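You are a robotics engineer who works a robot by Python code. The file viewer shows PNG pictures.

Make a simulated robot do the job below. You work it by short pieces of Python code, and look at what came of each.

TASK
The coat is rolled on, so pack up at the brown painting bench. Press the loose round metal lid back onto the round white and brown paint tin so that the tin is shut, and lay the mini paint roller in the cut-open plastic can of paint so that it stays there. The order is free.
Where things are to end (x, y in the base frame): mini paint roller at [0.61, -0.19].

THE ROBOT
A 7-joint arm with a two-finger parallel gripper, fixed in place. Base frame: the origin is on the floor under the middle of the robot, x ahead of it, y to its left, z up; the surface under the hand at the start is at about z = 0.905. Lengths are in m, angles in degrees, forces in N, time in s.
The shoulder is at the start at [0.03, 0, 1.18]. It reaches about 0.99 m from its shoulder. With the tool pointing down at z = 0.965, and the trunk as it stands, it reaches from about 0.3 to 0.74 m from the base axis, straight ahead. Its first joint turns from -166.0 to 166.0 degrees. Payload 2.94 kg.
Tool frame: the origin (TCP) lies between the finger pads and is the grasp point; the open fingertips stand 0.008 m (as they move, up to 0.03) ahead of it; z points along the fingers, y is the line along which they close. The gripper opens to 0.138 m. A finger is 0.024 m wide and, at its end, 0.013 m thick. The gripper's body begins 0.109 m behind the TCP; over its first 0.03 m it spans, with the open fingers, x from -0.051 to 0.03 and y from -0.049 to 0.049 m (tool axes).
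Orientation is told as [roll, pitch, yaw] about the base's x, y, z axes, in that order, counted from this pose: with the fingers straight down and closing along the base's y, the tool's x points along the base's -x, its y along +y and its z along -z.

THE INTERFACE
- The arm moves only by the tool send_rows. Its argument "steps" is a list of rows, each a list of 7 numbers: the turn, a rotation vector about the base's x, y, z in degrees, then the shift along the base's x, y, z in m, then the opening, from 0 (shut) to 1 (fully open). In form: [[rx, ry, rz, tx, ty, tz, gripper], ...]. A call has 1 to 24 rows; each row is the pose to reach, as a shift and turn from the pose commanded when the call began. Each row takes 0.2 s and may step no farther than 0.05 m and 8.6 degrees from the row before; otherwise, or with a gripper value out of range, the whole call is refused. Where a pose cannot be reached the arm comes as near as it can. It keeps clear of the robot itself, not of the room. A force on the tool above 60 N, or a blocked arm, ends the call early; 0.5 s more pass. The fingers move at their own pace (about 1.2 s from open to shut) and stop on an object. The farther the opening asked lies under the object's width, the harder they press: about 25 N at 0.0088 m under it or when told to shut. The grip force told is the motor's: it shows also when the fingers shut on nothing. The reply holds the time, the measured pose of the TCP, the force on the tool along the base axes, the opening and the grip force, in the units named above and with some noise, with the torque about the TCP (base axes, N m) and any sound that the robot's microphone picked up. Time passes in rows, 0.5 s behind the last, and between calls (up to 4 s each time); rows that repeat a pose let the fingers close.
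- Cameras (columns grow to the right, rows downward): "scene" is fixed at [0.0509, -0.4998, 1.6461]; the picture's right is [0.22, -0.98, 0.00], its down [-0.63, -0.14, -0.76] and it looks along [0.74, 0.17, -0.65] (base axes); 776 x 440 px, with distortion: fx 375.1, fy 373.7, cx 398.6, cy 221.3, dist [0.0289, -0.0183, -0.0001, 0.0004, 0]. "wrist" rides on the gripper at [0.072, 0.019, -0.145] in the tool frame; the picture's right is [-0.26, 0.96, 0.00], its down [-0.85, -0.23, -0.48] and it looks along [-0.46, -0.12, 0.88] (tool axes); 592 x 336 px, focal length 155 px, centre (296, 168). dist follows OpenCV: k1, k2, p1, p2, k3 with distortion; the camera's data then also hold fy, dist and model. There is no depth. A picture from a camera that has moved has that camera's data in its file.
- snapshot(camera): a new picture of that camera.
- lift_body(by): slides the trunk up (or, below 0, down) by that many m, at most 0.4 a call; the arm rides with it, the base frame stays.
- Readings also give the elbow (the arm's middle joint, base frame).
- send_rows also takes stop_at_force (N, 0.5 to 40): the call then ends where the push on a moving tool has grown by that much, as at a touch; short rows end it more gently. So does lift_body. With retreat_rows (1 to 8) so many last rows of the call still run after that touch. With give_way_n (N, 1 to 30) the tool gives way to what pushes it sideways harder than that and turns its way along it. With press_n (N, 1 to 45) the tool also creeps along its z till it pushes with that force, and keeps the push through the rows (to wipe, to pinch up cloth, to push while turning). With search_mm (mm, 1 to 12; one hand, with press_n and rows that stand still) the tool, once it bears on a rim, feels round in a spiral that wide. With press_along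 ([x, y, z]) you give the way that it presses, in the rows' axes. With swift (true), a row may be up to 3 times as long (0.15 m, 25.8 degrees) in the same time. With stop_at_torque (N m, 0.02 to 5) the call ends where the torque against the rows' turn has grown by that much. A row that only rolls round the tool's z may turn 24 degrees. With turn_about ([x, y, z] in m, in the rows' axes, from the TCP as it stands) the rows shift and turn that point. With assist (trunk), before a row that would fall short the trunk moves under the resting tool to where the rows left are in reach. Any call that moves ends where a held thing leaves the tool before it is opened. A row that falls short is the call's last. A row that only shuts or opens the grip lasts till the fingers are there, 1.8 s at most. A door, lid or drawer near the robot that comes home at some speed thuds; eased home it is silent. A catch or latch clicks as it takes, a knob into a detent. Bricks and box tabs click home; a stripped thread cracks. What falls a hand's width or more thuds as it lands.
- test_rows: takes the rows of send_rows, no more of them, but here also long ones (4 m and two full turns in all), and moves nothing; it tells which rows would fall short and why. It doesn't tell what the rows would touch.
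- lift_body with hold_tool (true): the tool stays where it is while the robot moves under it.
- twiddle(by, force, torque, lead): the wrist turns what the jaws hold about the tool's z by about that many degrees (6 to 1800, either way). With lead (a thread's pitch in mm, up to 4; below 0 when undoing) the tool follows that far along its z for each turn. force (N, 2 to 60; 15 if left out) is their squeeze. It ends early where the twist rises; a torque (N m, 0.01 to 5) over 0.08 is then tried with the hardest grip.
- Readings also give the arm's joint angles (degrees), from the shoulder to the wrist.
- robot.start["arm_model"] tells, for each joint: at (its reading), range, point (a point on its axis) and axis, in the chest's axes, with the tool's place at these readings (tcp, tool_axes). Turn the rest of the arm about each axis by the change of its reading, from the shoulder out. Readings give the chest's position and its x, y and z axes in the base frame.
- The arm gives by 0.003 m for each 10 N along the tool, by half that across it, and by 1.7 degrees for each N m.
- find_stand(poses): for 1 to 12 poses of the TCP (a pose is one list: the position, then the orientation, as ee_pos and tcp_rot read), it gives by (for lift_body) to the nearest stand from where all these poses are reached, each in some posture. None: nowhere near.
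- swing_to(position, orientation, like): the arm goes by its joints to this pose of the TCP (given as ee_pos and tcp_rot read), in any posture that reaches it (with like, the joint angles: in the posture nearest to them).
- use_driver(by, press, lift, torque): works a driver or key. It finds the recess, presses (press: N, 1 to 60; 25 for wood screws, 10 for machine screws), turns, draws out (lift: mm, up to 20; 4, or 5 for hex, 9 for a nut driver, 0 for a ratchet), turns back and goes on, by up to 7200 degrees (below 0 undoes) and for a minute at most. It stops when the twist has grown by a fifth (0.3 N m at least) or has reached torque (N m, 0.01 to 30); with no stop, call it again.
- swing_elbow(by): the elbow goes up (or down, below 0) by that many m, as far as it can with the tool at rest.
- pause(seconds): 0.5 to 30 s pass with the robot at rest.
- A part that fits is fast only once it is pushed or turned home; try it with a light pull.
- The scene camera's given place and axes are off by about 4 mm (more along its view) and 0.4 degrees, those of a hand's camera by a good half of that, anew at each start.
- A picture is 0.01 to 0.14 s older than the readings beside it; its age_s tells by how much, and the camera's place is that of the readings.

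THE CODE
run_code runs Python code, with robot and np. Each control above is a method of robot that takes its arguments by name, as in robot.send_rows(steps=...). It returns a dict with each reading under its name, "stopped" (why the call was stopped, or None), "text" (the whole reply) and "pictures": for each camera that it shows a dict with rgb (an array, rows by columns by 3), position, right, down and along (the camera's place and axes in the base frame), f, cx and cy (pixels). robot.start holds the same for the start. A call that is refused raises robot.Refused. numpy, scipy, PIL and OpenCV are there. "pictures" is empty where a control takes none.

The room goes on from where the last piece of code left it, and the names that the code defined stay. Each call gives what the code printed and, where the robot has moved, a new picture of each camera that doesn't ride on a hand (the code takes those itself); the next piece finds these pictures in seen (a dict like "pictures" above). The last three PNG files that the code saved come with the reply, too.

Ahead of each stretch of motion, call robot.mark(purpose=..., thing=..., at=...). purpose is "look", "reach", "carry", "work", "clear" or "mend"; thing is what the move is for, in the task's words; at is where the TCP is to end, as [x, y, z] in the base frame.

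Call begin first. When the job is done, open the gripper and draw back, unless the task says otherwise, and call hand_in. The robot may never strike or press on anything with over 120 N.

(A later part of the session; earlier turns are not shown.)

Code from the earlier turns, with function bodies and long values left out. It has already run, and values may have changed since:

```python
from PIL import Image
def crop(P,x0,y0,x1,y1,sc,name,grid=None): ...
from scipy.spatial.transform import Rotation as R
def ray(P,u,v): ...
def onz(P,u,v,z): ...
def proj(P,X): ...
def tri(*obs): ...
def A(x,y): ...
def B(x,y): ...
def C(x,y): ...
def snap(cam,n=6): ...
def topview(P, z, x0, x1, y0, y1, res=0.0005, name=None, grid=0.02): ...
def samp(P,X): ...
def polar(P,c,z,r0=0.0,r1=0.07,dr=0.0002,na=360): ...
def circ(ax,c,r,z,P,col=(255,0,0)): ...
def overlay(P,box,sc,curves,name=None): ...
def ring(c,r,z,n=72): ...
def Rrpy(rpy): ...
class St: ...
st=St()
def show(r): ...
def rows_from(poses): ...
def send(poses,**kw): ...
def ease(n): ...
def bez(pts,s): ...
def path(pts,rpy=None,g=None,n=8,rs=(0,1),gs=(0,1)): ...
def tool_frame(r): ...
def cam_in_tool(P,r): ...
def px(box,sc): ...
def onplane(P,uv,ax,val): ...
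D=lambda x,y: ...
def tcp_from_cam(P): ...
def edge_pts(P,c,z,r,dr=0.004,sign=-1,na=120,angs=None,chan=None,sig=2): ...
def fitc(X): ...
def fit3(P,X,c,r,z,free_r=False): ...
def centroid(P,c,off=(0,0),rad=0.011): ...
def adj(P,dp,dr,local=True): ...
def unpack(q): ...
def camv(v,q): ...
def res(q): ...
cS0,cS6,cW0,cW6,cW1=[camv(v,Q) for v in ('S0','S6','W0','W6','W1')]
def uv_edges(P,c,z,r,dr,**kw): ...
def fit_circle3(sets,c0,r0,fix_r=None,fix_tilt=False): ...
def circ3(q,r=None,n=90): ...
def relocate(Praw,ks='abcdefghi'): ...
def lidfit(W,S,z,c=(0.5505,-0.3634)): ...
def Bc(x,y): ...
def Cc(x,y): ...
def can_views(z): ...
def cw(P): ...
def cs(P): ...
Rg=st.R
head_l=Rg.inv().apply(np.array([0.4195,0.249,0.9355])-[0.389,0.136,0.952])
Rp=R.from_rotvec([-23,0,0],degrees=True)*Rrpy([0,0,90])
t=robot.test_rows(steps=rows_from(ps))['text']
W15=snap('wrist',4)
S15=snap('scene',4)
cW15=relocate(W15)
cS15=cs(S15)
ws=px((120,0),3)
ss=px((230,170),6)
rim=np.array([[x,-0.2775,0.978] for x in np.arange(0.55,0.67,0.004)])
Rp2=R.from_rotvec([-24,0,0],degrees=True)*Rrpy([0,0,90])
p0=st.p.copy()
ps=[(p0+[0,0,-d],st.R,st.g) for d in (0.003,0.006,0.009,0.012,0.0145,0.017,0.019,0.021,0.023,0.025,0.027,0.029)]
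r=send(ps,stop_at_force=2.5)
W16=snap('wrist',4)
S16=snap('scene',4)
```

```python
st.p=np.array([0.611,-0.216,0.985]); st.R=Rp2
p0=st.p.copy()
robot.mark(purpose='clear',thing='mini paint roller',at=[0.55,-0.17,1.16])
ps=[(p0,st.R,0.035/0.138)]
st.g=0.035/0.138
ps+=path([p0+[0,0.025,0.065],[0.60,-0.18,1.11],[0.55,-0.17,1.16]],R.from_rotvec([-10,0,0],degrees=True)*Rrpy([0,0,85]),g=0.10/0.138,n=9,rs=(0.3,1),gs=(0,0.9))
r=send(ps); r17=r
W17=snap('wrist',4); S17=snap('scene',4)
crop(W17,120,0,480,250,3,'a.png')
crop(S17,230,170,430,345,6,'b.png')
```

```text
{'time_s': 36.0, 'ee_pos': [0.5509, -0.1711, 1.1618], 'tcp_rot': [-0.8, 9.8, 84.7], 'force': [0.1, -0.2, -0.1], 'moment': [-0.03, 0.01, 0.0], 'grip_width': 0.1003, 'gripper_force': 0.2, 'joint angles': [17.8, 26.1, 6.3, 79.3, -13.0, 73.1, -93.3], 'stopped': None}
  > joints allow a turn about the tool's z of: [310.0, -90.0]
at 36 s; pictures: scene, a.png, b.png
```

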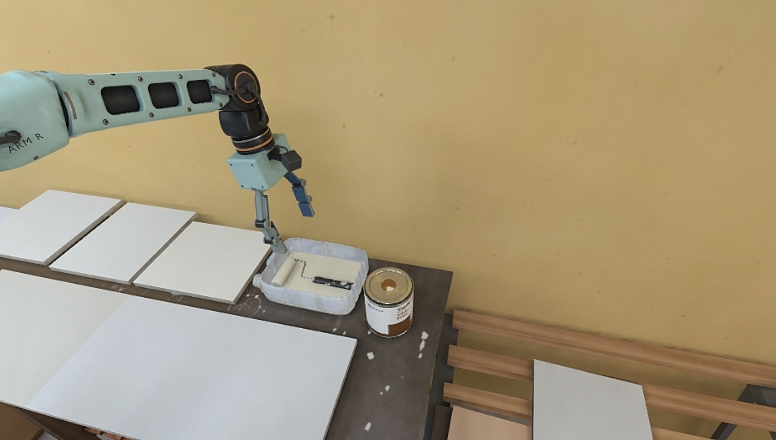

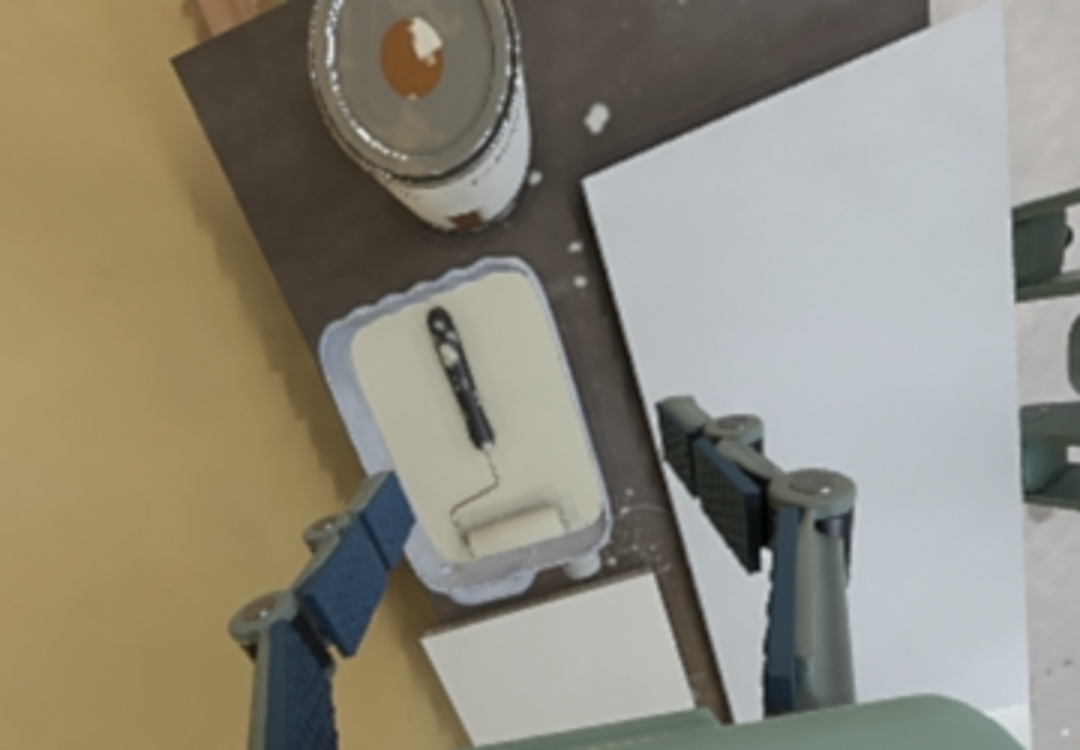

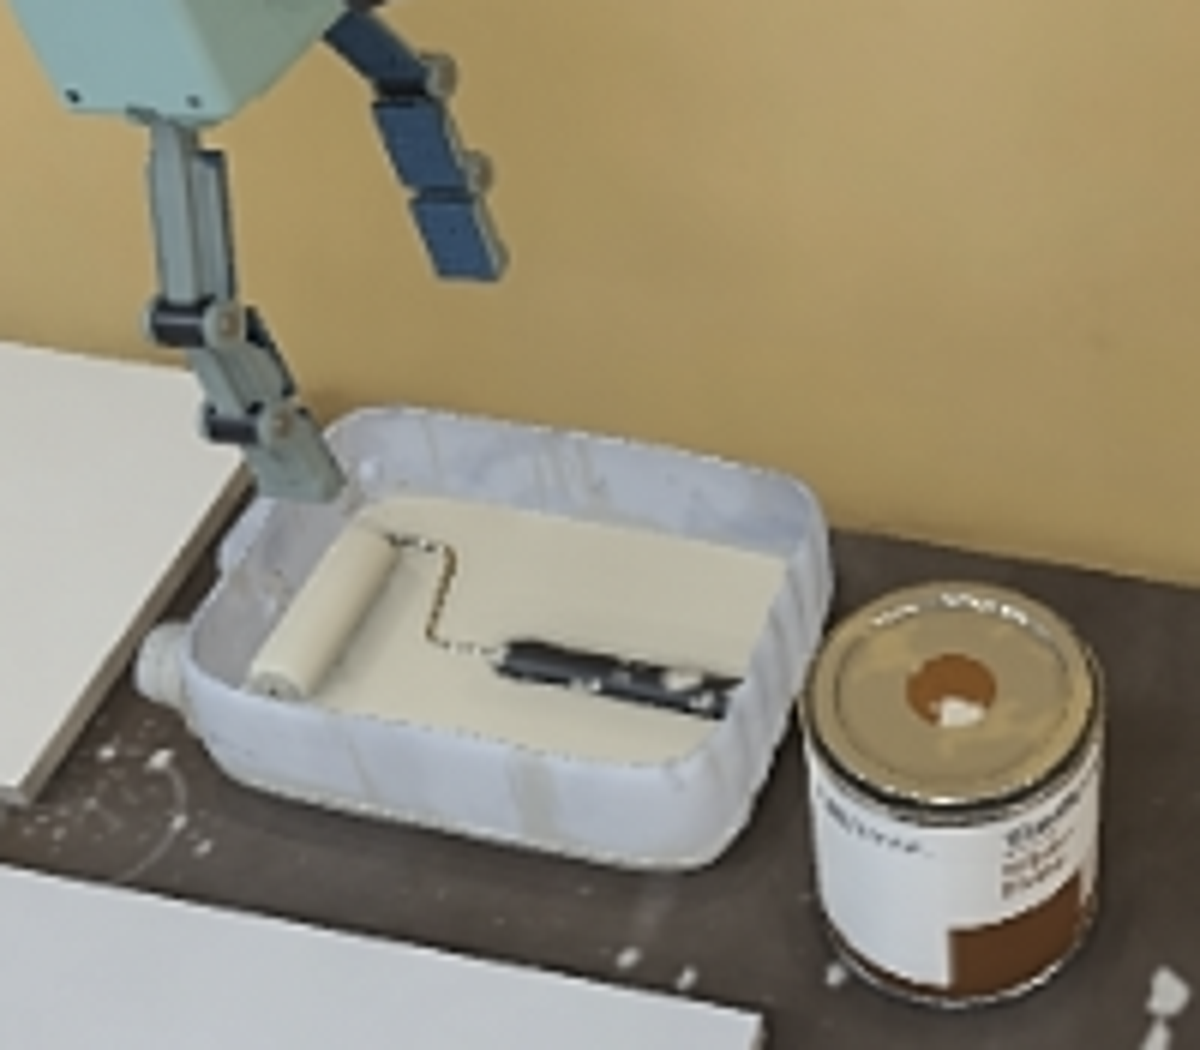

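```python
W18=snap('wrist',4); S18=snap('scene',4)
print('change',np.abs(S18['rgb'].astype(float)-S17['rgb'])[240:315,255:370].mean())
cW18=relocate(W18);cS18=cs(S18)
a=topview(cW18,0.923,0.49,0.73,-0.32,-0.01,0.0005);b=topview(cW18,0.978,0.49,0.73,-0.32,-0.01,0.0005)
c1=topview(cS18,0.978,0.49,0.73,-0.32,-0.01,0.0005);c0=topview(cS0,0.978,0.49,0.73,-0.32,-0.01,0.0005)
Image.fromarray(np.vstack([np.hstack([a,b]),np.hstack([c0,c1])])).save('a.png')
cW16=relocate(W16)
tc=(0.5499,-0.3645)
cur=[(ring(tc,0.0496,1.0256,180),(255,0,0)),(ring(tc,0.054,1.021,180),(0,255,0))]
i1=overlay(cW16,(250,0,390,45),8,cur);i2=overlay(cW15,(250,0,390,90),8,cur)
Image.fromarray(np.vstack([i1,i2])).save('b.png')
e1=uv_edges(cW15,tc,1.0255,0.0155,0.003,chan=[1,0,-1.5]);e2=uv_edges(cS18,tc,1.0255,0.0155,0.003,chan=[1,0,-1.5]);e3=uv_edges(cW18,tc,1.0255,0.0155,0.003,chan=[1,0,-1.5])
print(fit_circle3([(cW15,e1,1),(cS18,e2,.6),(cW18,e3,1)],(*tc,1.0255),0.0157))
```

```text
change 0.4209855072463768
reloc ['b', 'd', 'e', 'f'] [-0.0024 -0.0013 -0.0007] [0.0718 0.0582 0.0396] 0.08750118652210404
reloc ['b', 'd', 'e', 'f'] [-0.0009 -0.0012  0.0005] [ 0.015   0.0076 -0.0459] 2.11850286796016
(array([ 0.5494, -0.3648,  1.0254, -0.0938,  0.0346,  0.0154]), np.float64(0.0002920616787429244))
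at 36 s; pictures: a.png, b.png
```

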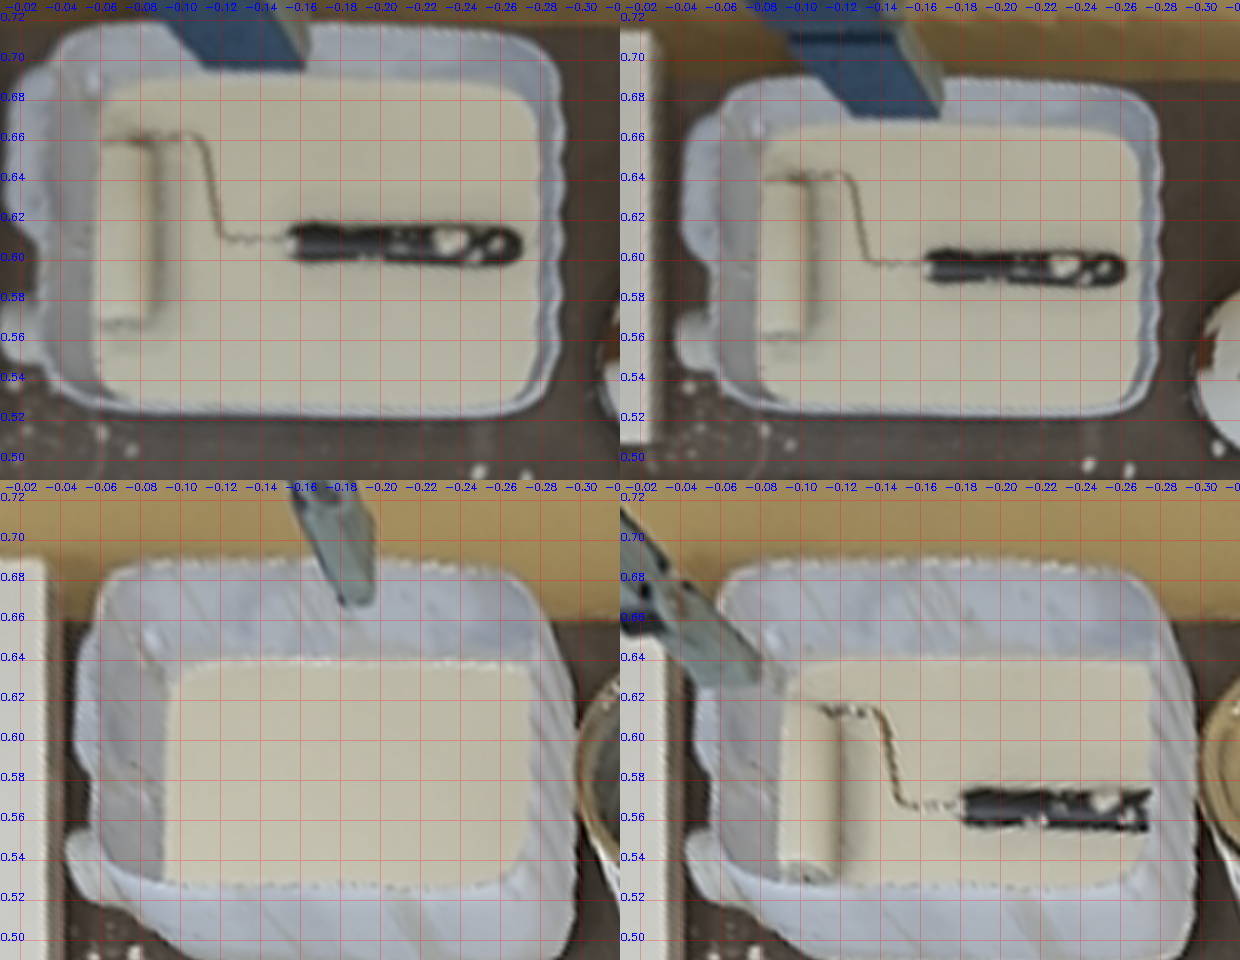

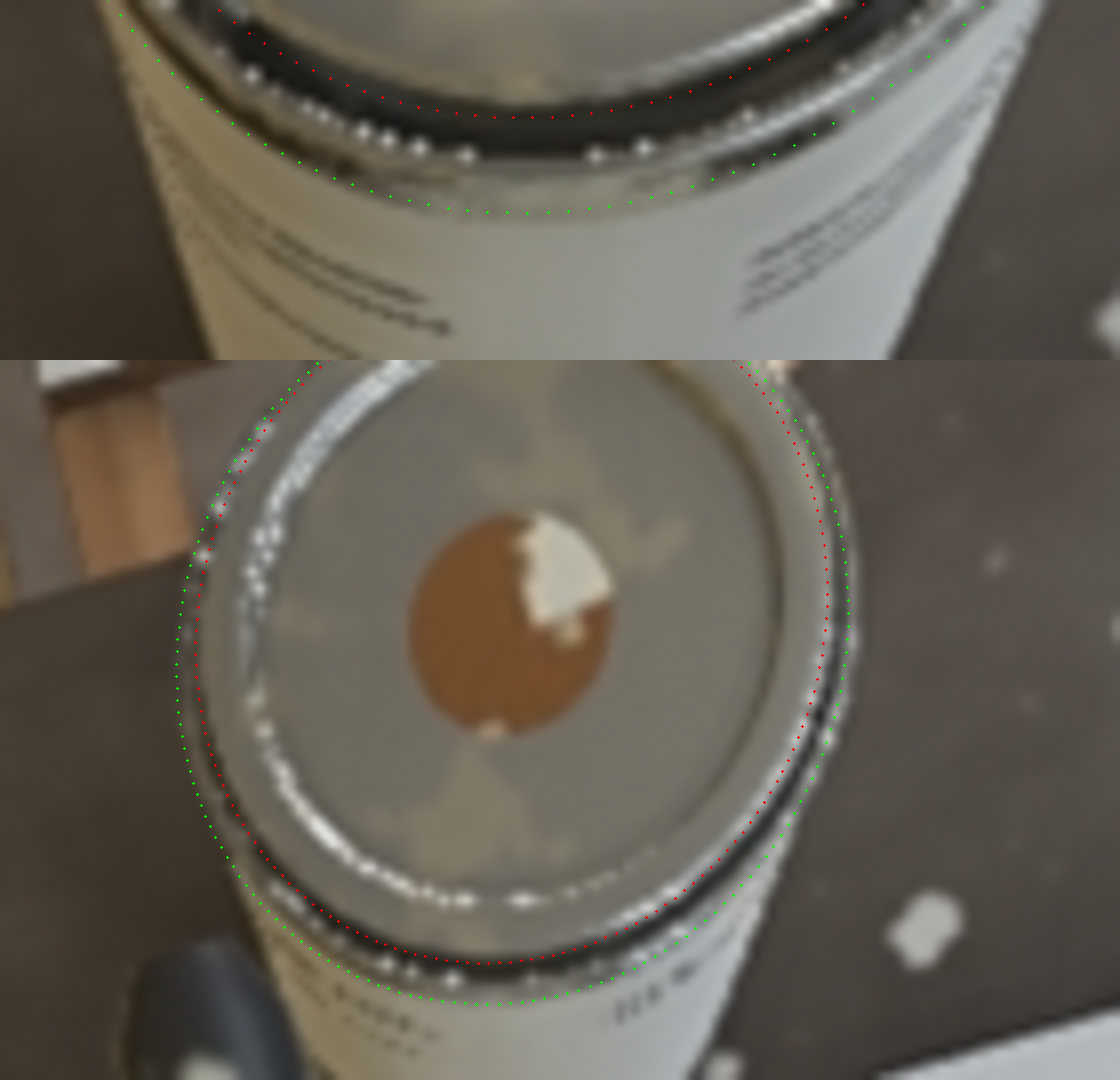

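Request:
hand_in()

```text
Handed in.
```

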